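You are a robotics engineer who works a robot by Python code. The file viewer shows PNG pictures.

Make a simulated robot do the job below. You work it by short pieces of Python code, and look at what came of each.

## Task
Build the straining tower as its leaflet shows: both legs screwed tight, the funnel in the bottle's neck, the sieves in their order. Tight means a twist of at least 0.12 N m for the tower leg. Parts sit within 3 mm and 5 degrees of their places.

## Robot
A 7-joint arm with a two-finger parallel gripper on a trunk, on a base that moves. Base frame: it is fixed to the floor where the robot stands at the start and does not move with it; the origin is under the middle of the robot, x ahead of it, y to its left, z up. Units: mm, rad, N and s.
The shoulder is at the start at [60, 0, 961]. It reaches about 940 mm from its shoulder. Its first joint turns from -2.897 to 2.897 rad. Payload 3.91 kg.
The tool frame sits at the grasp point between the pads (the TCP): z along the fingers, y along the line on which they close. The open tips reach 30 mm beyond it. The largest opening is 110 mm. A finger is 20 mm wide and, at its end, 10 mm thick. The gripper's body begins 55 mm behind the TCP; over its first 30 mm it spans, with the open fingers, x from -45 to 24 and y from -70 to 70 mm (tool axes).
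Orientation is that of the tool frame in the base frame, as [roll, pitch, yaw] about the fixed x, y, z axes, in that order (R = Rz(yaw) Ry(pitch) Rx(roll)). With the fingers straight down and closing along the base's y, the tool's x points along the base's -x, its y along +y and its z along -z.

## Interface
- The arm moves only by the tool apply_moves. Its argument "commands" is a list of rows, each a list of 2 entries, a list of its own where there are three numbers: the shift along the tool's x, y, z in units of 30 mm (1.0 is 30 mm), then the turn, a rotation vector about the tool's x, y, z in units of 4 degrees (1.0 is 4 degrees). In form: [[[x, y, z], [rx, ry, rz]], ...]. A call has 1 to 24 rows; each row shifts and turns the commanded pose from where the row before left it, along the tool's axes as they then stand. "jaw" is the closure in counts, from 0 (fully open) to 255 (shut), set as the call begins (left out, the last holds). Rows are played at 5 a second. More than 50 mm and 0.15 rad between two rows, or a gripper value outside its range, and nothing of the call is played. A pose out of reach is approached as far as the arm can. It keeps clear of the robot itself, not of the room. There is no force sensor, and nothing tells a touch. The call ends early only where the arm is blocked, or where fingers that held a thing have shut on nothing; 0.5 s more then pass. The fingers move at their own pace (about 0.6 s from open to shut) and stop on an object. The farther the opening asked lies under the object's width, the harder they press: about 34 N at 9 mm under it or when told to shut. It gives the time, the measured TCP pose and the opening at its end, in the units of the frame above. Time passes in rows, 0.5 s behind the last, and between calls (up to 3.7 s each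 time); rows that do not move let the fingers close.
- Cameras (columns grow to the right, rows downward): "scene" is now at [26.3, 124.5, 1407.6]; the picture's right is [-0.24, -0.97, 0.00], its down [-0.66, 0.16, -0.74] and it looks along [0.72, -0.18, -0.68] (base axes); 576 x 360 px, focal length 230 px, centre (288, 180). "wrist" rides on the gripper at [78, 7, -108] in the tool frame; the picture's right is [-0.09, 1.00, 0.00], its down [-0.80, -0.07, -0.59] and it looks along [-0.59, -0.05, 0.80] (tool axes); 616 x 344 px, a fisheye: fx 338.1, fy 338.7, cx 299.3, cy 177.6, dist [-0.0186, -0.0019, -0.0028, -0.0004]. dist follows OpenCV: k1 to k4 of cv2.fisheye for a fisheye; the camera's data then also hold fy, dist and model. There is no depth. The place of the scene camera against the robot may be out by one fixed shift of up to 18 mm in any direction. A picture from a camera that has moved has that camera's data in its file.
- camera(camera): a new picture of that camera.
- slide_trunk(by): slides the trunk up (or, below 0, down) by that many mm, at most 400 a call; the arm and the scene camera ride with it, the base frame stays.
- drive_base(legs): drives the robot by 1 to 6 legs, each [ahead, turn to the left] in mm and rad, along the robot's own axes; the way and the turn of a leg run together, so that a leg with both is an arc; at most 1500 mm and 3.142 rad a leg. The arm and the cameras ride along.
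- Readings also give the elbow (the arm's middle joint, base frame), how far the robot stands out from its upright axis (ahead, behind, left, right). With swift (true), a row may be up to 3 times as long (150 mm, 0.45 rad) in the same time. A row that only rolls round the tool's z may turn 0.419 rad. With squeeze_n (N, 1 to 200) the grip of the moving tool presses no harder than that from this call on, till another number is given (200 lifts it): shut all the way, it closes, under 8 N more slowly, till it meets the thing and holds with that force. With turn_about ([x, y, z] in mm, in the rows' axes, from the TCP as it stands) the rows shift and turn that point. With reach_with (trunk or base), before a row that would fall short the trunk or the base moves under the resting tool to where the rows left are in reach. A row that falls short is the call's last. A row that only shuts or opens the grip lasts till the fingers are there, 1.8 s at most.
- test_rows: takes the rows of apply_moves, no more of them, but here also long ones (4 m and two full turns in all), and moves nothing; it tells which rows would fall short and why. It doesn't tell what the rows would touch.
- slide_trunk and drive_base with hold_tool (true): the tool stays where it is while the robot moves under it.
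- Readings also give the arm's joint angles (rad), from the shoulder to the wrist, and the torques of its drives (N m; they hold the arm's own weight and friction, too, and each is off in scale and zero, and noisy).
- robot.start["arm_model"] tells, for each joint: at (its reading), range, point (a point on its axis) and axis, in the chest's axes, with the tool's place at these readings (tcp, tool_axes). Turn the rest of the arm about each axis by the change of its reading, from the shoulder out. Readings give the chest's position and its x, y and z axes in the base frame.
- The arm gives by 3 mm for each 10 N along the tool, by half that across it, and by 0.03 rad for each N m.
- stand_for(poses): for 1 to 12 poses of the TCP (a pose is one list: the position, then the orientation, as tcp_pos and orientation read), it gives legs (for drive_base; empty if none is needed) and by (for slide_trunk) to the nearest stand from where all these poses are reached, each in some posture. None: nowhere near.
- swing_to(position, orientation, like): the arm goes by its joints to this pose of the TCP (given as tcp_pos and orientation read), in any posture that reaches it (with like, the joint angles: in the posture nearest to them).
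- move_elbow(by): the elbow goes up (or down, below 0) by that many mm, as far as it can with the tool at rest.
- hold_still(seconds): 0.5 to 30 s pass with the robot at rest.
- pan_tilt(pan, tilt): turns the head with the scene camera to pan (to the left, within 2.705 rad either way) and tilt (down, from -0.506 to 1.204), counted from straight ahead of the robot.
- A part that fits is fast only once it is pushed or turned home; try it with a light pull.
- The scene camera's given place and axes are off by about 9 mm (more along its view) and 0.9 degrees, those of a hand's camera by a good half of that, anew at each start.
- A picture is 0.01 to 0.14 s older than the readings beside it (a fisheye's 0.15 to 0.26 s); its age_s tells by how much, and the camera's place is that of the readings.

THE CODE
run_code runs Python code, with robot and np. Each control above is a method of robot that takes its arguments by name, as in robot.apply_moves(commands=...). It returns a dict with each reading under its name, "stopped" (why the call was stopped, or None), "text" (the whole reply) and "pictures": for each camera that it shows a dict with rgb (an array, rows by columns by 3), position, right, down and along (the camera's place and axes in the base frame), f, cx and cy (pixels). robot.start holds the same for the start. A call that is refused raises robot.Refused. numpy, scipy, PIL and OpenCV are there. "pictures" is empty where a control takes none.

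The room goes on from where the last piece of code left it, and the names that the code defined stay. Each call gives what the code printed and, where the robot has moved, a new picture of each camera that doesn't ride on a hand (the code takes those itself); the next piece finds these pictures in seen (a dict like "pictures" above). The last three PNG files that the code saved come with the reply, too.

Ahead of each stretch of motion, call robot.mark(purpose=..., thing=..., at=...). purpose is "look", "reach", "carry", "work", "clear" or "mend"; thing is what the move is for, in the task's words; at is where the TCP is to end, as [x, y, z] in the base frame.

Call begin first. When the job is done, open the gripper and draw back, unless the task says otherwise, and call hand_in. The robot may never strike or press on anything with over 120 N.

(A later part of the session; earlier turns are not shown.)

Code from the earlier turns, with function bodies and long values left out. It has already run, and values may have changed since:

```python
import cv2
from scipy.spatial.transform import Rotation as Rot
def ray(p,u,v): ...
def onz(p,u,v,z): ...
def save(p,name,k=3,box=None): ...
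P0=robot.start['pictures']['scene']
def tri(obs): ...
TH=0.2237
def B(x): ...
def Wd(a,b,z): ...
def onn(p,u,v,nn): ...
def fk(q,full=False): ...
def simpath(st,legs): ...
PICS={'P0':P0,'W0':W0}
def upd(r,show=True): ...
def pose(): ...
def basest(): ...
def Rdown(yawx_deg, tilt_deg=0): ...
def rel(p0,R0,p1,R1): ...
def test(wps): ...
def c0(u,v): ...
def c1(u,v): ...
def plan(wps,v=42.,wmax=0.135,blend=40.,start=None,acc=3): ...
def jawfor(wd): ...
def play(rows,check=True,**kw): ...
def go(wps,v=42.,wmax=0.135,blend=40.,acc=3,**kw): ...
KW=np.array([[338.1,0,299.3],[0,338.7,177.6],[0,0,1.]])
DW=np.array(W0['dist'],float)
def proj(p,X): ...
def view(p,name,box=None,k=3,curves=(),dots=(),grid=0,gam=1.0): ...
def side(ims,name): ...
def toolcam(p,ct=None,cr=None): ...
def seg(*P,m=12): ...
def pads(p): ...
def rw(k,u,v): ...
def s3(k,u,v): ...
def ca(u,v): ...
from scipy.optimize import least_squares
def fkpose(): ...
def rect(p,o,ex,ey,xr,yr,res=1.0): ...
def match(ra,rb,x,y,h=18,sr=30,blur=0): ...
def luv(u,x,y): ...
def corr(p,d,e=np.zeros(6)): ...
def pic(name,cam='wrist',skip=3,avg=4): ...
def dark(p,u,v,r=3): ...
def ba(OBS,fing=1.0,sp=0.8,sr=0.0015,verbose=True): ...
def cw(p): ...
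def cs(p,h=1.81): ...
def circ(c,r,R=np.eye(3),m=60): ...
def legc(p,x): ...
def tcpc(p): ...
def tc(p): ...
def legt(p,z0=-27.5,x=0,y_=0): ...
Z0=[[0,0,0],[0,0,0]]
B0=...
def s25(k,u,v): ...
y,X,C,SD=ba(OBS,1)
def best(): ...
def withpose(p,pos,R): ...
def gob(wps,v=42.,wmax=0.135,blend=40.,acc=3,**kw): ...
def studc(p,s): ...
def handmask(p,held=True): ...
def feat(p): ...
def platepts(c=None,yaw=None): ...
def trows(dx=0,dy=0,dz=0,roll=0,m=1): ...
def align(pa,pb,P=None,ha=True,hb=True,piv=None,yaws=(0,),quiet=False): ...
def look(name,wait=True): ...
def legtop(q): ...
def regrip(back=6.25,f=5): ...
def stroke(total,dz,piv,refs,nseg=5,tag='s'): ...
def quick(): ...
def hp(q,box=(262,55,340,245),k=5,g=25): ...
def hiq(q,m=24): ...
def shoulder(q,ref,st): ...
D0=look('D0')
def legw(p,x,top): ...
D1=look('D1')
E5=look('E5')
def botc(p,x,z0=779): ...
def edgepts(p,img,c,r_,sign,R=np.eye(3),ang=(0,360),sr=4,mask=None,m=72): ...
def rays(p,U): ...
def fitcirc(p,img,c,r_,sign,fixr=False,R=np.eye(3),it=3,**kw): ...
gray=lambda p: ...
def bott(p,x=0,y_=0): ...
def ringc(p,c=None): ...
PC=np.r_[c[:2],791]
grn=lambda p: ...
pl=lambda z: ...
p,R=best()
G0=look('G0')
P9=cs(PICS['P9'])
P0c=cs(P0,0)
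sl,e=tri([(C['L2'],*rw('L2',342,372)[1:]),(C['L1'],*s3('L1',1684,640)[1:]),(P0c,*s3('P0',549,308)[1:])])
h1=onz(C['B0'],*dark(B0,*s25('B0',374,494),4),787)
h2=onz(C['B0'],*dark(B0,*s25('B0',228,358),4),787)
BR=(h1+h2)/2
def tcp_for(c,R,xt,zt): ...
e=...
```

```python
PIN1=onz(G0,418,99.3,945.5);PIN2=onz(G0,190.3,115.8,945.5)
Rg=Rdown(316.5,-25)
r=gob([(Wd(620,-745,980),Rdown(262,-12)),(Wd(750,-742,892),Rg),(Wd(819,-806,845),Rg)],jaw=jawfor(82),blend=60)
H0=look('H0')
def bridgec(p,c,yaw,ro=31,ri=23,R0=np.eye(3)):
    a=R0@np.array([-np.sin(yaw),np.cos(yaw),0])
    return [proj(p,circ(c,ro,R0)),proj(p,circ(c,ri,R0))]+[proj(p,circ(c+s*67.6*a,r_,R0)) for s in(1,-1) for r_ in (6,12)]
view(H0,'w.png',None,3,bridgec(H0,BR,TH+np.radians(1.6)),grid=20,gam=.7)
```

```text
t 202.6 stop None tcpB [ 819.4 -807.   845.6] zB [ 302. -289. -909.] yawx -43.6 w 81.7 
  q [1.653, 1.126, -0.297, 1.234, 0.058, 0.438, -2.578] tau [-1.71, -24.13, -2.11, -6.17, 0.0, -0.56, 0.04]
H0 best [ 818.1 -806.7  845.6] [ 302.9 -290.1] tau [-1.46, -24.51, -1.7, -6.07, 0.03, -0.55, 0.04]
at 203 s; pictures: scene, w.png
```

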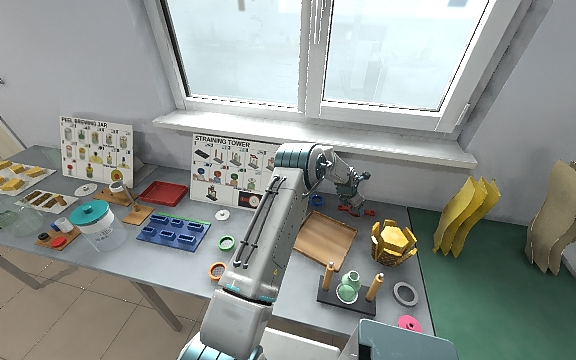

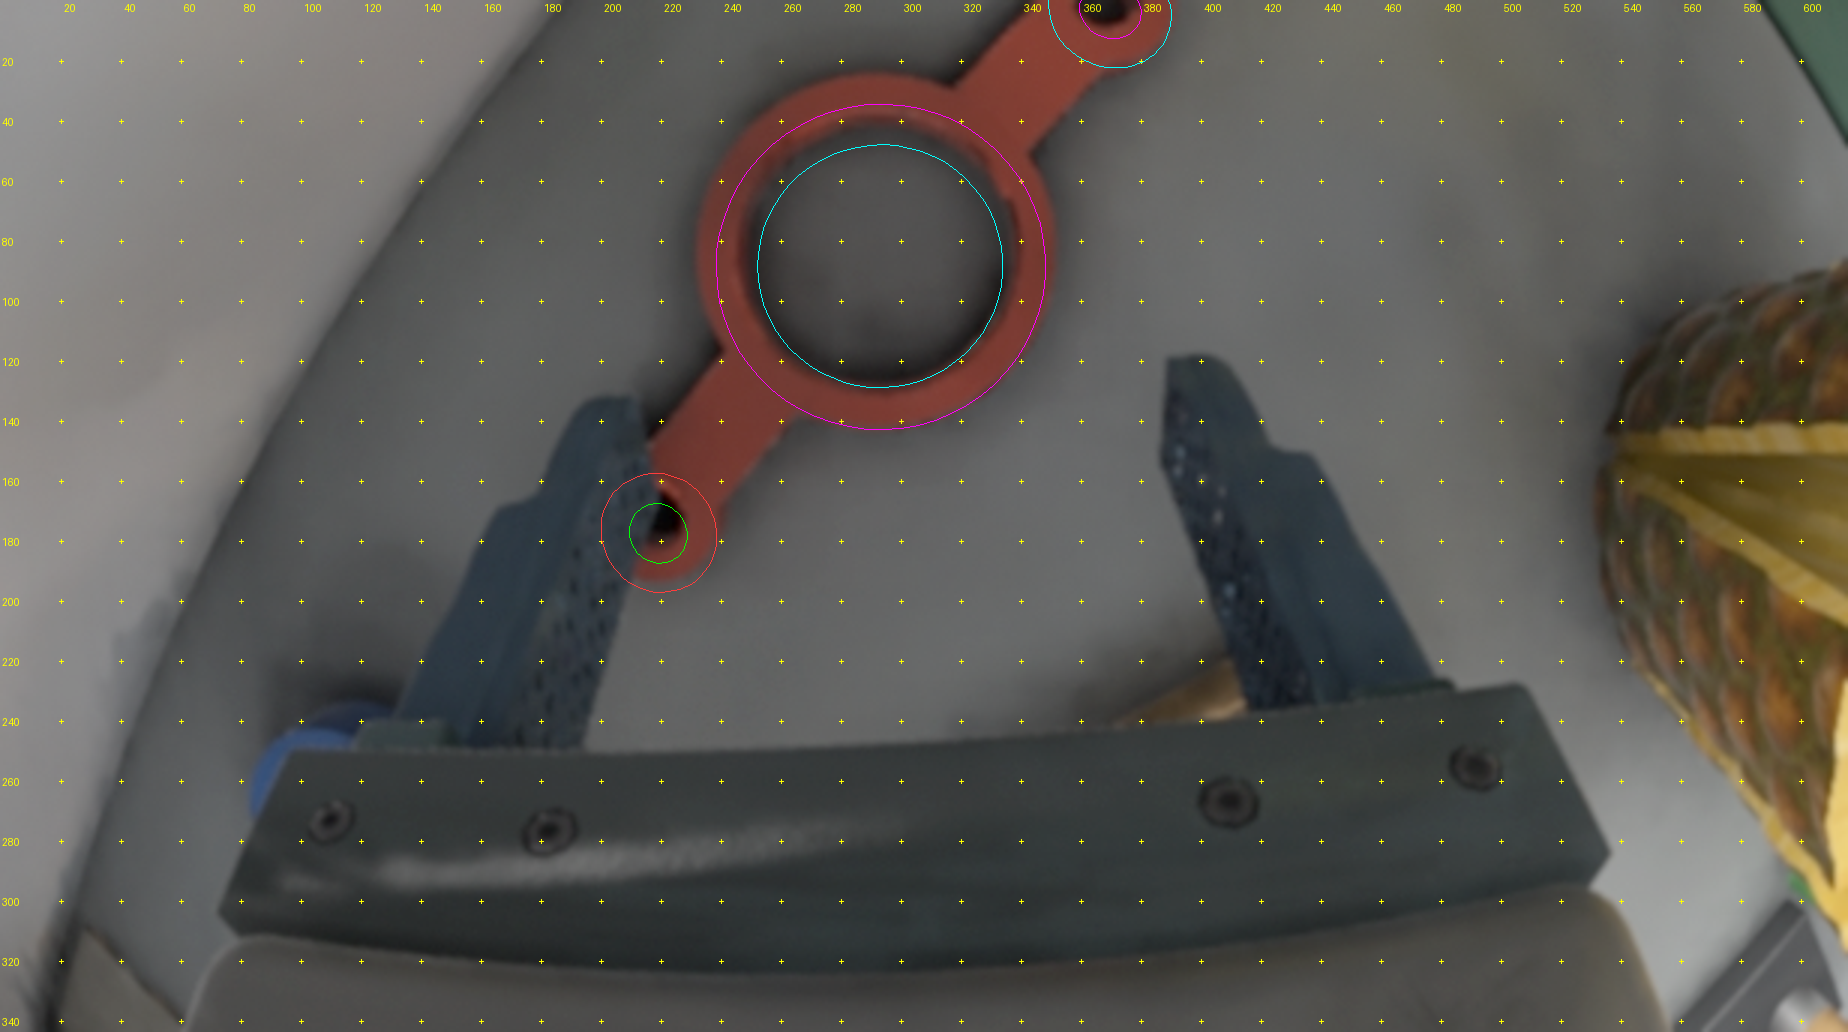

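```python
red=lambda p:p['rgb'][...,0].astype(float)-.5*p['rgb'][...,1]-.5*p['rgb'][...,2]
def bsd(P,g):
    # signed distance in the bridge's plane; P[...,0] across, P[...,1] along
    ro,ri,hs,eo,ei,hw=g;a=np.abs(P[...,0]);b=np.abs(P[...,1]);rr=np.hypot(a,b);re=np.hypot(a,b-hs)
    d=np.minimum(np.minimum(rr-ro,re-eo),np.maximum(a-hw,b-hs));return np.maximum(np.maximum(d,ri-rr),ei-re)
def allrays(p):
    U=np.stack(np.meshgrid(np.arange(616.),np.arange(344.)),-1).reshape(-1,1,2)
    xy=cv2.fisheye.undistortPoints(U,KW,DW).reshape(344,616,2);return np.dstack([xy,np.ones((344,616))])
CAMRAYS=allrays(None)
def prep(p,img,roi=None,thr=12,pad=5):
    m=(img>thr).astype(np.uint8)
    if roi is not None: z=np.zeros_like(m);z[roi[1]:roi[3],roi[0]:roi[2]]=1;m*=z
    loc=cv2.dilate((img*m).astype(np.float32),np.ones((7,7),np.uint8));loc=np.maximum(loc,np.median(img[m>0])*.7)
    sel=(cv2.dilate(m,np.ones((2*pad+1,)*2,np.uint8))>0)&(handmask(p,False)==0)
    return np.array(p['position']),CAMRAYS[sel]@np.array([p['right'],p['down'],p['along']]),np.clip(img/loc,0,1)[sel]
def bres(V,c,R,th,g):
    o,D,tg=V;ol=(o-c)@R;Dl=D@R;best_=None
    for z in np.linspace(-th,0,5):
        s=(z-ol[2])/Dl[:,2];d=bsd(ol[:2]+Dl[:,:2]*s[:,None],g);best_=d if best_ is None else np.minimum(best_,d)
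    px=np.linalg.norm(ol)/338
    return 1/(1+np.exp(np.clip(best_/(px*.7),-30,30)))-tg
views=[prep(H0,red(H0),(190,0,400,200)),prep(C['B0'],red(B0),(80,130,160,208),thr=18),prep(E5,red(E5),(520,170,605,275),thr=22)]
def res(x):
    out=[]
    for i,V in enumerate(views):
        c=x[:3]+(x[8+3*i:11+3*i] if i else 0)
        out.append(bres(V,c,Rot.from_euler('z',x[3]/100).as_matrix(),x[4],x[5:11]))
    return np.r_[np.concatenate(out),x[11:]*1.0,(x[7]-67.5)*5]
x0=np.r_[BR+Wd(2,-1,0),(TH+.02)*100,8,33.7,26,67.5,12,6,8,np.zeros(6)]
s=least_squares(res,x0,loss='soft_l1',f_scale=.3,x_scale=1.,diff_step=None);x=s.x
print(B(x[:3]),np.degrees(x[3]/100-TH),x[4:11],x[11:])
BRx=x.copy()
side([view(H0,None,(190,0,400,200),4,bridgec(H0,x[:3],x[3]/100,x[5],x[6]),gam=.6),view(E5,None,(520,170,610,275),8,bridgec(E5,x[:3]+x[14:17],x[3]/100,x[5],x[6]),gam=.6)],'w.png')
```

```text
[ 851.9 -833.4  788.4] 1.2865748934873007 [11.2 33.6 27.  67.6 13.1  6.9  8.8] [-1.4  1.2 -0.8 -0.2  0.2 -0.4]
at 203 s; pictures: w.png
```

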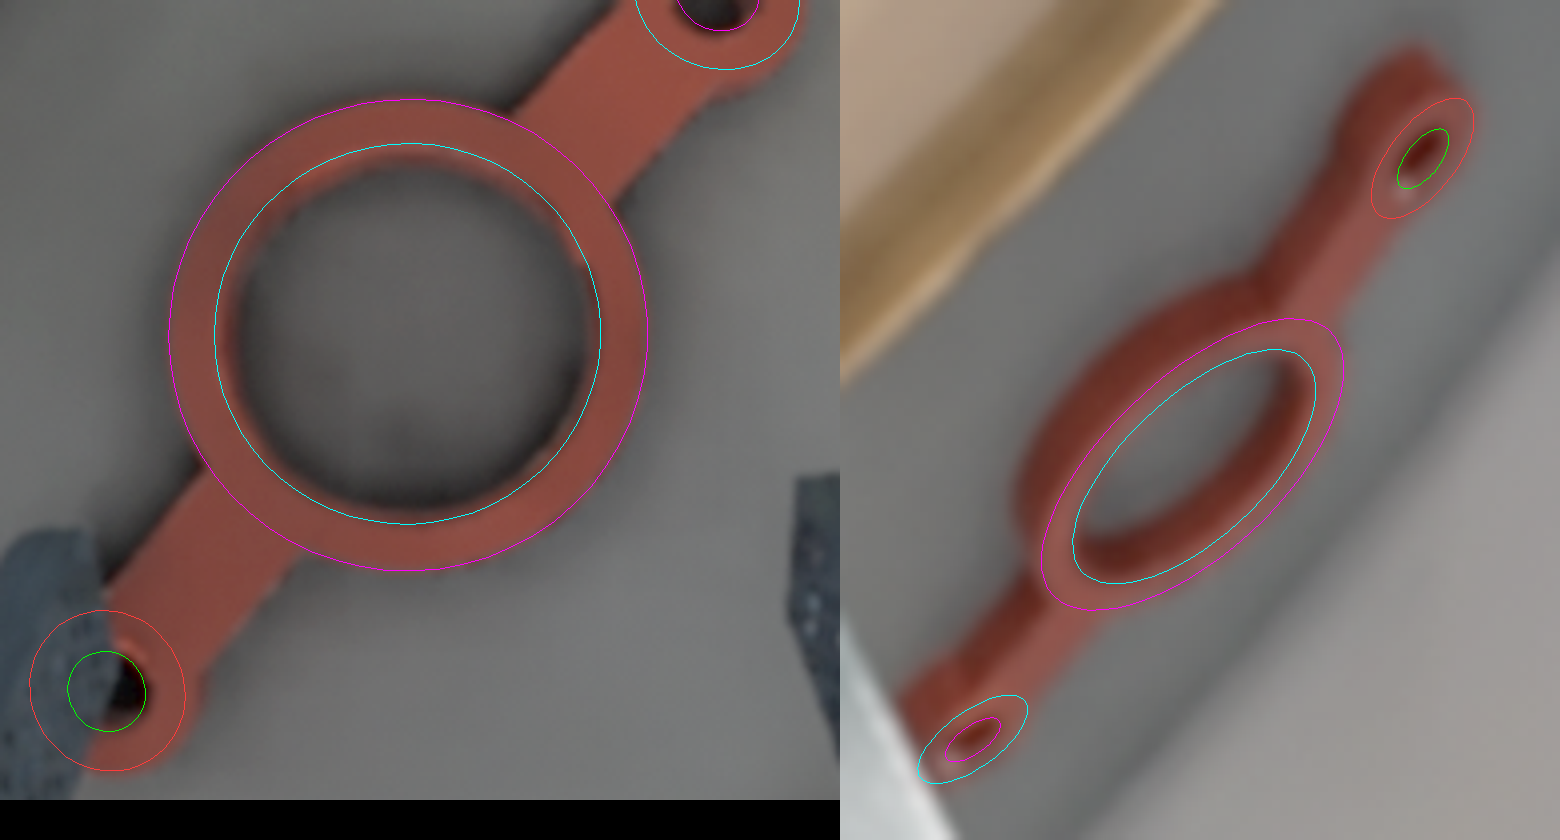

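```python
BR=BRx[:3];xh=Rg[:,0]*[1,1,0];xh/=np.linalg.norm(xh)
g=tcp_for(np.r_[BR[:2],780]-3*xh,Rg,-10,30)
r=gob([(g+[0,0,18],Rg),(g,Rg)],v=12,blend=12)
H1=look('H1');print(B(g))
def fitbridge(q,c,R,free=(0,1,2,5),roi=None,thr=12):
    V=prep(q,red(q),roi,thr=thr)
    def mk(x):
        d=np.zeros(6);d[list(free)]=x;return c+d[:3],Rot.from_rotvec(d[3:]/100).as_matrix()@R
    s=least_squares(lambda x:bres(V,*mk(x),BRx[4],BRx[5:11]),np.full(len(free),.3),loss='soft_l1',f_scale=.3,x_scale=1.)
    return mk(s.x)+(round(float(s.fun.std()),3),)
c,Rb,e=fitbridge(H1,BR,Rot.from_euler('z',BRx[3]/100).as_matrix(),roi=(150,0,450,260));print(B(c),np.degrees(Rot.from_matrix(Rb).as_rotvec()[2]-TH),e)
view(H1,'w.png',None,3,bridgec(H1,c,0,33.6,27,Rb),gam=.7)
```

```text
t 204.8 stop None tcpB [ 848.6 -828.5  812.3] zB [ 313. -291. -904.] yawx -43.1 w 81.7 
  q [1.71, 1.276, -0.276, 1.007, 0.049, 0.492, -2.585] tau [-0.8, -25.21, -1.83, -6.55, -0.02, -0.51, 0.03]
H1 best [ 847.8 -829.   811.5] [ 313.8 -291.8] tau [-1.61, -26.08, -1.86, -6.62, -0.02, -0.5, 0.06]
[ 847.1 -828.8  811.4]
[ 852.2 -833.7  789.2] 1.3003911750050317 0.14
at 205 s; pictures: scene, w.png
```

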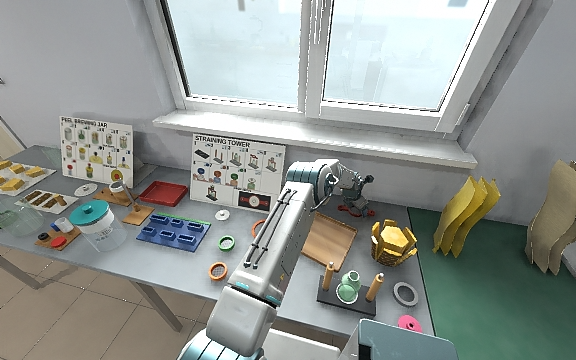

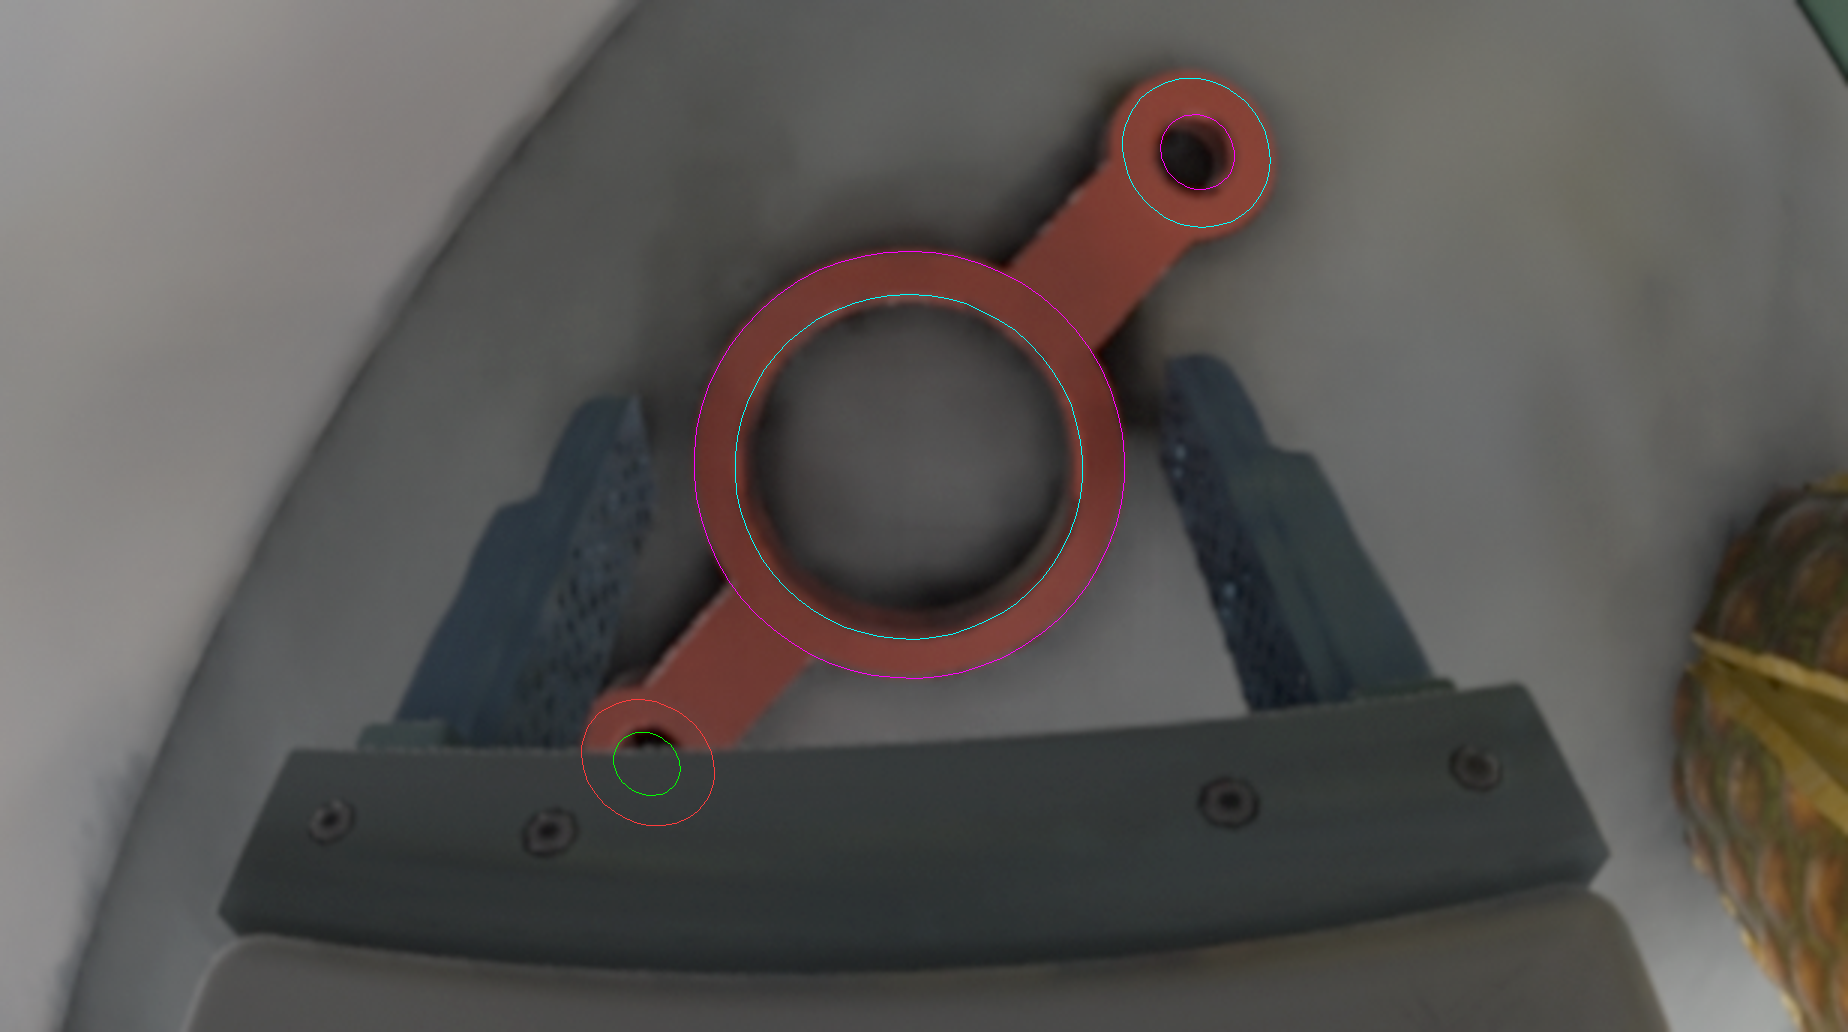

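```python
r=play([Z0],jaw=255,squeeze_n=20)
H2=look('H2')
c2,Rb2,e=fitbridge(H2,c,Rb,roi=(150,0,450,260));print(B(c2),np.degrees(Rot.from_matrix(Rb2).as_rotvec()[2]-TH),e)
cT=H2['bR'].T@(c2-H2['bp']);RT=H2['bR'].T@Rb2
assert 62<r['width']<70
TC=(PIN1+PIN2)/2
robot.mark(purpose='carry',thing='bridge',at=[float(TC[0]),float(TC[1]),960])
p,R=best()
r=gob([(p+[0,0,30],Rg),(Wd(770,-765,885),Rg)],v=30,blend=20)
H3=look('H3',wait=False)
c3,R3,e=fitbridge(tc(H3),cT,RT,free=(0,1,2,3,4,5),roi=(150,0,450,260),thr=45);print(cT,c3,np.degrees(Rot.from_matrix(R3@RT.T).as_rotvec()),e)
side([view(q,None,(170,0,450,260),3,bridgec(tc(q),cT,0,33.6,27,RT),gam=.7) for q in (H2,H3)],'w.png')
```

```text
t 206.6 stop None tcpB [ 848.5 -828.7  812.1] zB [ 313. -291. -904.] yawx -43.1 w 67.1 
  q [1.712, 1.278, -0.276, 1.005, 0.047, 0.494, -2.585] tau [-0.99, -25.37, -1.88, -7.31, -0.03, -0.58, 0.01]
H2 best [ 847.9 -829.3  811.4] [ 313.2 -292.2] tau [-1.23, -25.98, -1.89, -6.41, -0.05, -0.58, 0.01]
[ 852.9 -833.7  789.5] 1.3239700887473087 0.155
t 209.0 stop None tcpB [ 770.4 -763.9  886.2] zB [ 301. -291. -908.] yawx -43.6 w 67.1 
  q [1.536, 0.937, -0.347, 1.532, 0.061, 0.349, -2.546] tau [-0.77, -21.88, -2.27, -6.63, 0.05, -0.45, -0.07]
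H3 best [ 769.6 -763.9  886.1] [ 302.2 -289.9] tau [-0.77, -21.88, -2.27, -6.63, 0.05, -0.45, -0.07]
[-3.4 -0.1 22.6] [-3.1 -0.3 22.1] [-2.1 -2.9 -1.2] 0.332
at 209 s; pictures: scene, w.png
```

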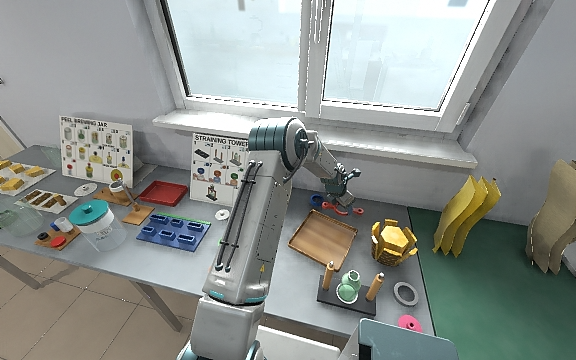

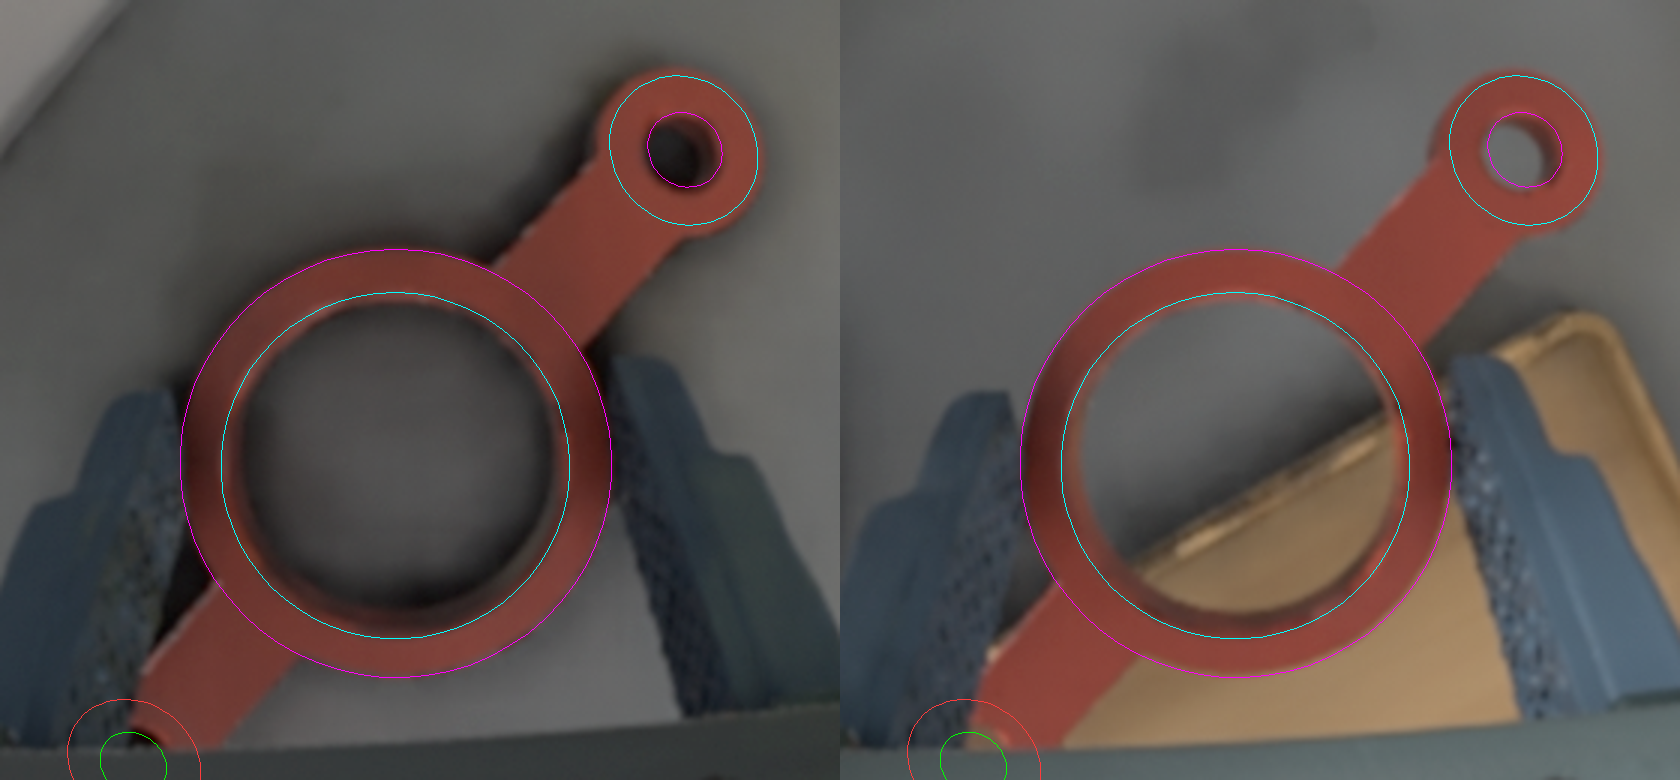

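```python
dd=PIN1-PIN2;TY=np.arctan2(-dd[0],dd[1]);print(np.degrees(TY-TH))
def tool_for(c,Ro,cT,RT):
    R=Ro@RT.T;return np.array(c)-R@cT,R
g2,R2=tool_for(np.r_[TC[:2],967],Rot.from_euler('z',TY).as_matrix(),cT,RT)
r=gob([(Wd(650,-760,990),R2),(g2+[0,0,25],R2),(g2,R2)],blend=40)
H4=look('H4')
def pinc(p): return [proj(p,circ([c[0],c[1],z],r_)) for c in (PIN1,PIN2) for z,r_ in ((945.5,3.7),(926,11))]
view(H4,'w.png',(170,0,450,260),4,pinc(H4),gam=.7)
side([view(H4,None,(365,15,435,85),12,gam=.7,grid=5),view(H4,None,(365,15,435,85),12,pinc(H4),gam=.7)],'a.png')
```

```text
0.38429469012602063
t 211.6 stop None tcpB [ 464.  -809.5  988. ] zB [ 310. -300. -902.] yawx -44.0 w 67.1 
  q [1.653, 0.234, -0.478, 2.491, -0.216, 0.01, -2.67] tau [-0.94, -10.42, 0.13, -4.74, 0.15, -0.53, 0.01]
H4 best [ 463.6 -808.3  988.2] [ 310.3 -299.4] tau [-1.13, -10.01, -0.25, -5.0, 0.15, -0.62, 0.07]
at 212 s; pictures: scene, w.png, a.png
```

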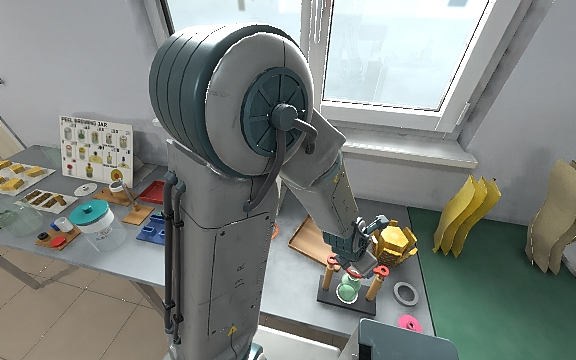

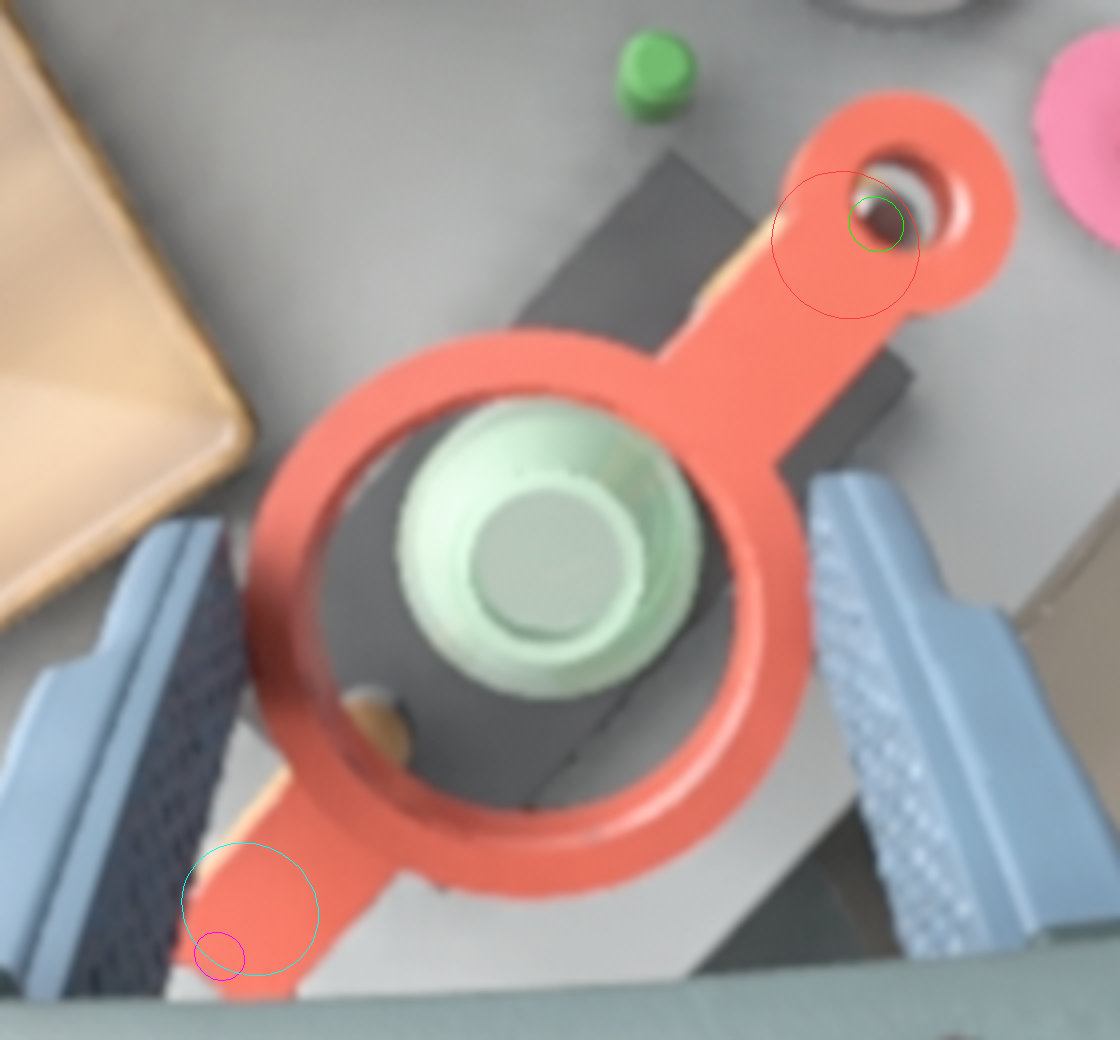

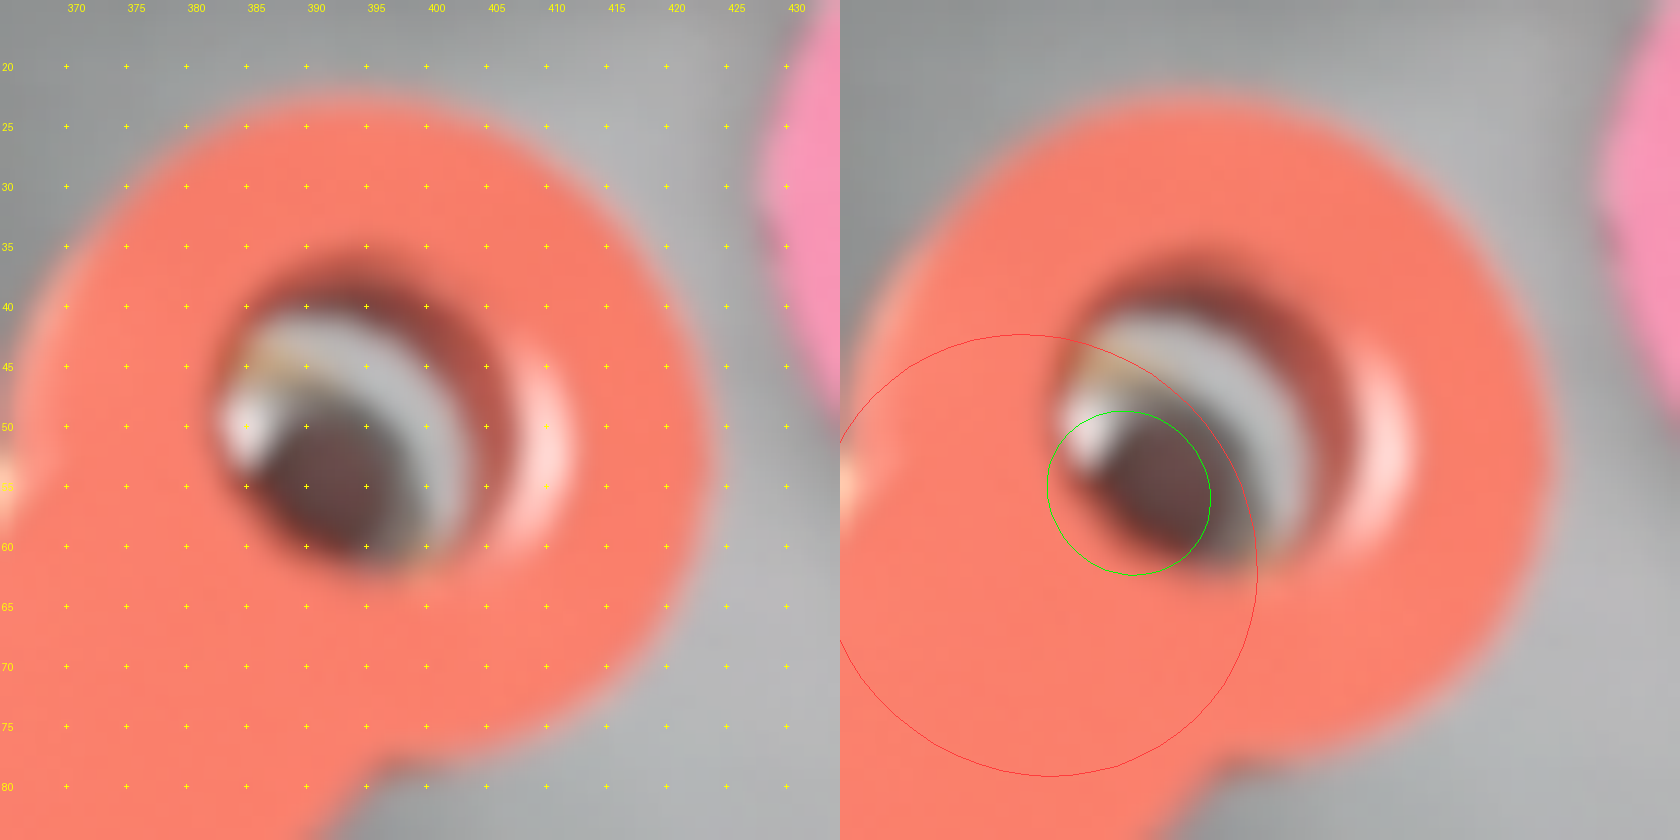

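```python
def held(q): return q['bp']+q['bR']@cT,q['bR']@RT
c,Ro=held(H4);print('eyes',B(c+67.5*Ro[:,1]),B(c-67.5*Ro[:,1]),'pins',B(PIN1),B(PIN2),'tilt',B(Ro[:,2])*1000)
BM,*o=fitcirc(H4,gray(H4),np.r_[TC[:2],905.5],12.8,1,sr=3);print('mouth',B(BM),o)
g2,R2=tool_for(np.r_[TC[:2],935.5]+Wd(0,-.3,0),Rot.from_euler('z',TY).as_matrix(),cT,RT)
r=gob([(g2+[0,0,24],R2),(g2,R2)],v=5,blend=2)
H5=look('H5');c,Ro=held(H5);print('eyes',B(c+67.5*Ro[:,1]),B(c-67.5*Ro[:,1]))
view(H5,'w.png',(170,0,450,260),4,pinc(H5)+bridgec(tc(H5),cT,0,33.6,27,RT),gam=.7)
```

```text
eyes [ 468.  -745.4  966.2] [ 468.9 -880.4  966.5] pins [ 467.9 -746.1  945.5] [ 468.8 -880.9  945.5] tilt [  -2.     2.4 1000. ]
mouth [ 468.  -814.7  905.5] [12.43, 0.01, 72]
t 214.1 stop None tcpB [ 462.9 -810.5  961.4] zB [ 313. -305. -899.] yawx -44.0 w 67.3 
  q [1.695, 0.323, -0.442, 2.505, -0.222, -0.098, -2.649] tau [-2.63, -6.59, 0.58, -1.01, 0.03, -0.01, -0.01]
H5 best [ 463.  -810.1  960.4] [ 314.1 -303.3] tau [-2.05, -6.63, 1.16, -1.73, 0.1, 0.04, 0.02]
eyes [ 467.6 -747.3  938.2] [ 468.4 -882.2  939.1]
at 215 s; pictures: scene, w.png
```

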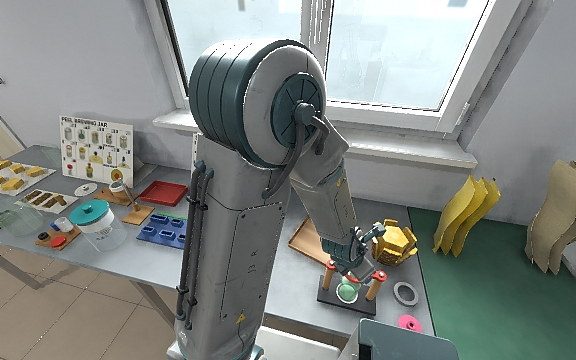

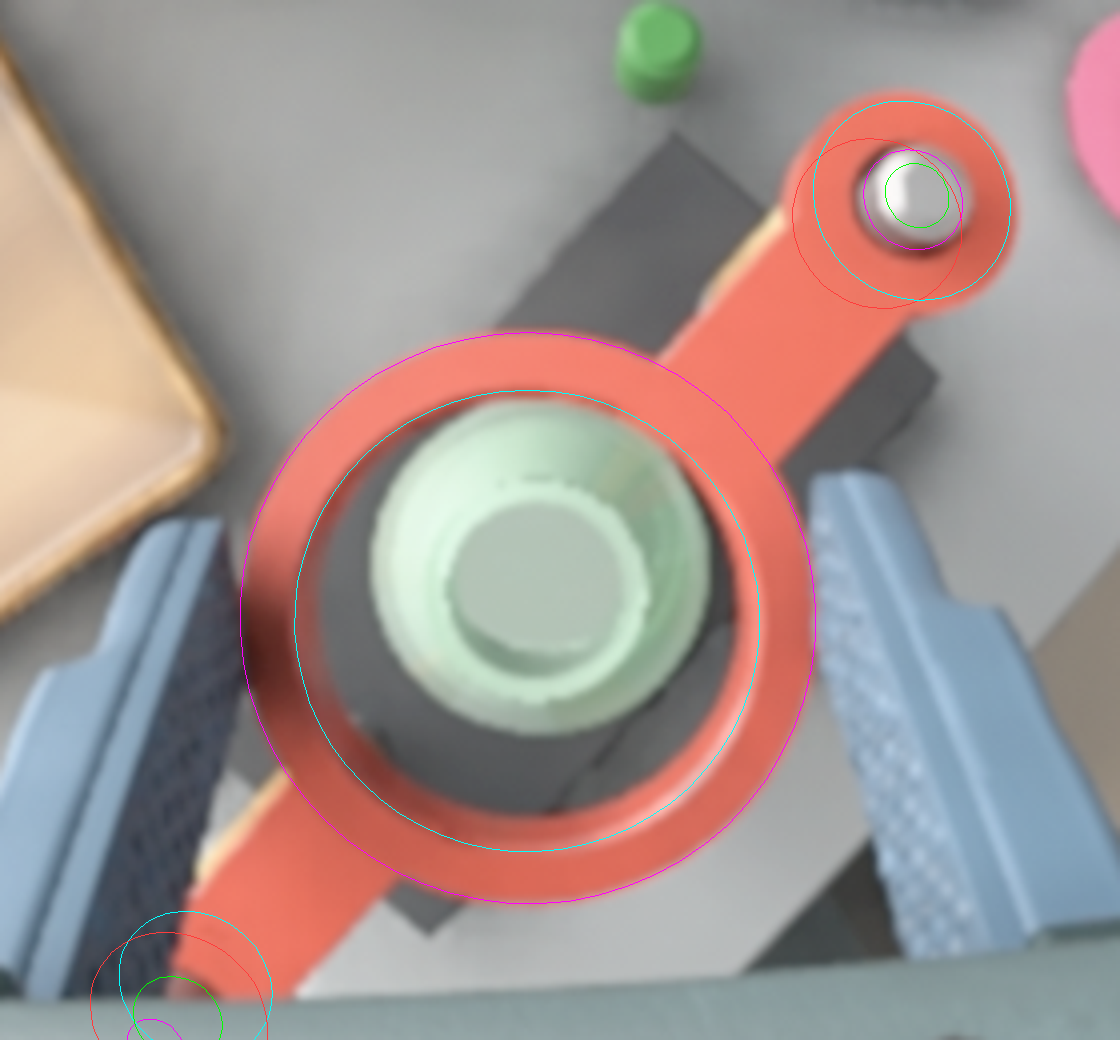

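```python
def wrows(d,m=1):
    R=best()[1];d=R.T@np.array(d,float);return trows(d[0],d[1],d[2],0,m)
robot.mark(purpose='work',thing='bridge',at=[float(v) for v in g2])
r=play(wrows([0,0,-3],2),jaw=255,squeeze_n=30)
H6=look('H6');c,Ro=held(H6);print('eyes',B(c+67.5*Ro[:,1]),B(c-67.5*Ro[:,1]))
for x_,y_ in [(398,48),(338,35),(300,88),(300,218),(277,232),(403,94)]:
    print(np.round(np.array(match(H5['rgb'],H6['rgb'],x_,y_,h=7,sr=6))-[x_,y_,0],2).tolist())
```

```text
t 215.2 stop None tcpB [ 462.9 -810.6  961.1] zB [ 314. -299. -901.] yawx -44.1 w 66.9 
  q [1.707, 0.323, -0.429, 2.505, -0.227, -0.098, -2.646] tau [-1.83, -4.52, 1.07, -0.43, 0.05, 0.18, 0.11]
H6 best [ 463.2 -810.7  960.1] [ 317.1 -300.1] tau [-2.14, -5.32, 1.26, -0.5, 0.13, 0.36, 0.06]
eyes [ 467.7 -747.8  938. ] [ 468.8 -882.8  938.5]
[0.17, 0.09, 1.0]
[0.82, -0.06, 0.99]
[1.18, -0.07, 1.0]
[0.16, 0.44, 0.97]
[0.74, 0.2, 1.0]
[0.96, -0.16, 1.0]
at 216 s; pictures: scene
```

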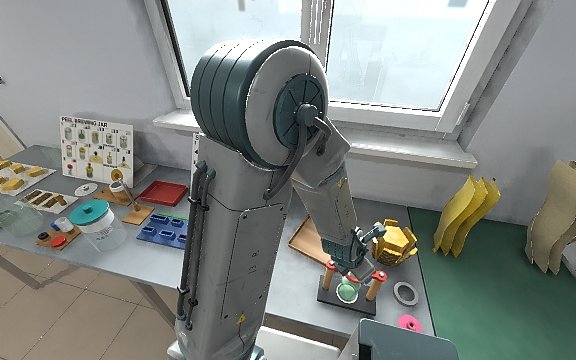

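```python
robot.mark(purpose='clear',thing='bridge',at=[float(g2[0]),float(g2[1]),1020])
r=play(wrows([0,0,5.5],1))
r=play([Z0],jaw=jawfor(78))
p,R=best()
r=gob([(p+[0,0,35],R),(Wd(480,-800,1025),Rdown(270,-8))],blend=20,v=35)
H7=look('H7')
view(H7,'w.png',None,3,bridgec(H7,np.r_[TC[:2],938.5],TY,33.6,27),gam=.8)
print(B(X['rod']))
for q in (D0,D1,C['A4']):
    c,*o=fitcirc(q,gray(q),X['fun'],21.5,1,sr=4);print(B(c),o)
def func(p,c,top=866): return [proj(p,circ([c[0],c[1],top-z],r_)) for z,r_ in ((0,21.5),(0,27.5),(16,27.5),(79,30))]
side([view(D1,None,(95,40,250,195),5,func(D1,X['fun']),gam=.7),view(C['A4'],None,(400,0,520,120),6,func(C['A4'],X['fun']),gam=.7)],'a.png')
```

```text
t 216.2 stop None tcpB [ 463.3 -810.7  961. ] zB [ 314. -296. -902.] yawx -44.2 w 66.8 
  q [1.71, 0.319, -0.428, 2.505, -0.23, -0.091, -2.642] tau [-1.43, -9.77, -0.22, -3.22, 0.07, -0.45, 0.06]
t 216.8 stop None tcpB [ 464.  -810.1  959.4] zB [ 313. -297. -902.] yawx -44.2 w 78.1 
  q [1.71, 0.323, -0.428, 2.505, -0.232, -0.096, -2.641] tau [-0.69, -11.23, -0.22, -3.45, 0.1, -0.49, 0.01]
t 219.3 stop None tcpB [ 481.5 -799.7 1025.5] zB [  -5. -137. -991.] yawx -90.1 w 78.1 
  q [1.593, 0.272, -0.515, 2.197, 0.016, 0.644, -2.087] tau [-1.91, -11.71, -0.81, -5.43, -0.03, -0.27, 0.03]
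H7 best [ 480.5 -799.5 1024.9] [  -2.5 -138. ] tau [-1.28, -11.4, -0.21, -5.41, 0.08, -0.27, -0.04]
[604.6  97.1 959.1]
[649.  203.  866.2] [23.28, 0.16, 72]
[648.6 202.2 866.2] [23.27, 0.03, 72]
[648.4 203.3 866.2] [23.28, 0.2, 72]
at 220 s; pictures: scene, w.png, a.png
```

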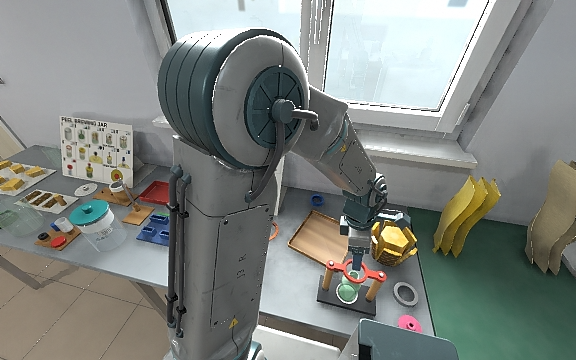

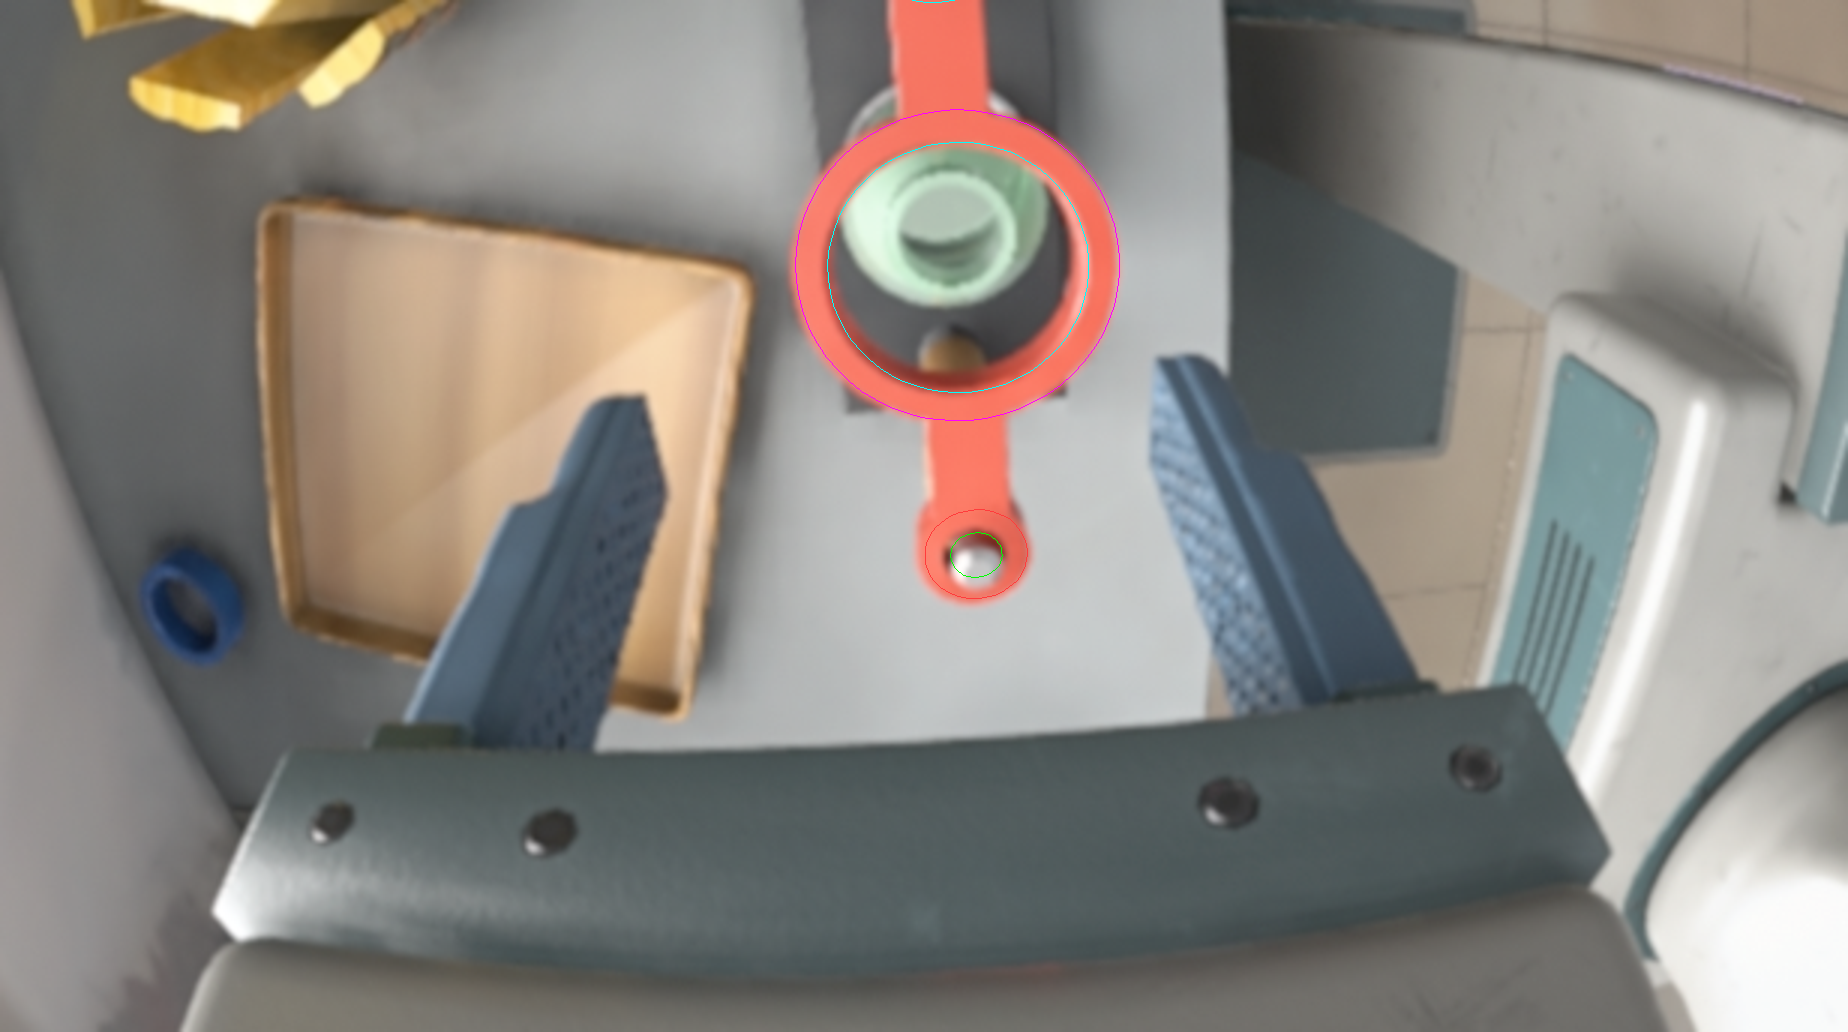

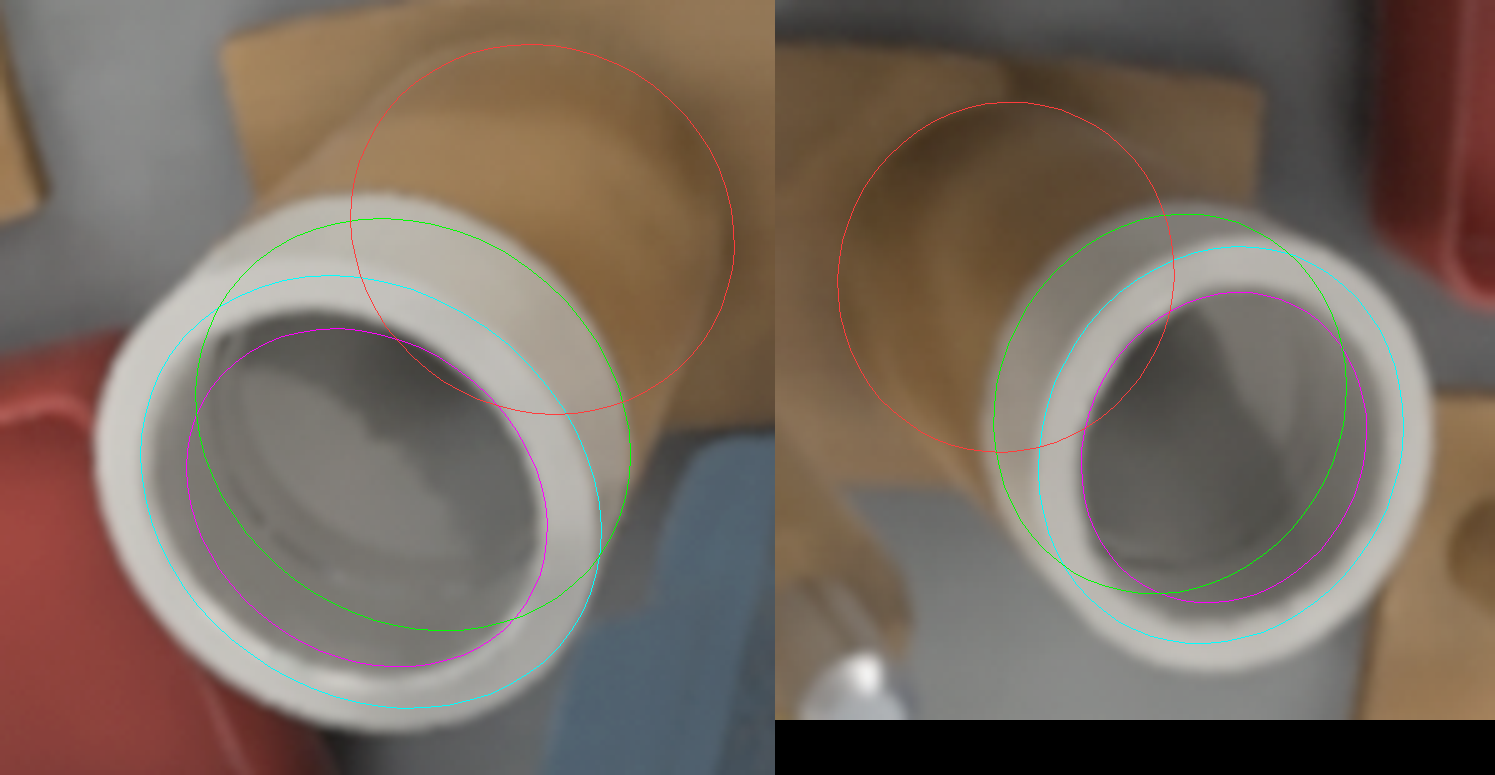

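```python
FU=Wd(648.7,202.8,866)
BC,*o=fitcirc(H7,red(H7),np.r_[TC[:2],938.5],33.6,-1,sr=3);print(B(BC),o)
robot.mark(purpose='reach',thing='funnel',at=[float(FU[0]),float(FU[1]),883])
r=gob([(Wd(570,-560,1035),Rdown(225)),(Wd(648,-187,1030),Rdown(180))],blend=100)
r=upd(robot.drive_base(legs=[[390,0]]));print(basest())
r=gob([(np.r_[FU[:2],975],Rdown(180)),(np.r_[FU[:2],912],Rdown(180))])
I0=look('I0')
FU,*o=fitcirc(I0,gray(I0),FU,23.3,1,sr=5,mask=handmask(I0,False));print(B(FU),o)
def func(p,c,top=866): return [proj(p,circ([c[0],c[1],top-z],r_)) for z,r_ in ((0,23.3),(0,29.7),(17,29.7),(79,29.7))]
view(I0,'w.png',(190,20,410,200),5,func(I0,FU),gam=.8)
```

```text
[ 469.1 -813.5  938.5] [33.94, 0.14, 61]
t 223.8 stop None tcpB [ 648.7 -185.6 1030.1] zB [   -6.     1. -1000.] yawx 180.0 w 78.1 
  q [0.658, 0.925, -0.51, 1.061, 0.426, 1.255, 0.461] tau [-1.37, -23.53, -2.7, -6.77, 0.18, -0.16, 0.09]
t 226.5 stop None tcpB [ 649.9  200.1 1030.8] zB [   -4.     2. -1000.] yawx 179.4 w 78.1 
  q [0.658, 0.923, -0.51, 1.061, 0.426, 1.255, 0.459] tau [-1.13, -22.81, -2.11, -7.18, 0.15, -0.08, -0.01]
(np.float64(139.17970041851058), np.float64(-270.41327813443934), 1.5753)
t 227.9 stop None tcpB [646.9 202.8 911.7] zB [    0.     1. -1000.] yawx 180.0 w 78.1 
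  q [0.667, 1.068, -0.457, 1.127, 0.464, 1.044, 0.428] tau [-1.73, -24.46, -2.86, -6.17, 0.18, -0.17, 0.04]
I0 best [647.2 203.1 912.5] [0.4 1.1] tau [-1.47, -24.12, -2.6, -6.13, 0.12, -0.06, -0.02]
[647.6 203.2 866. ] [23.34, 0.13, 72]
at 228 s; pictures: scene, w.png
```

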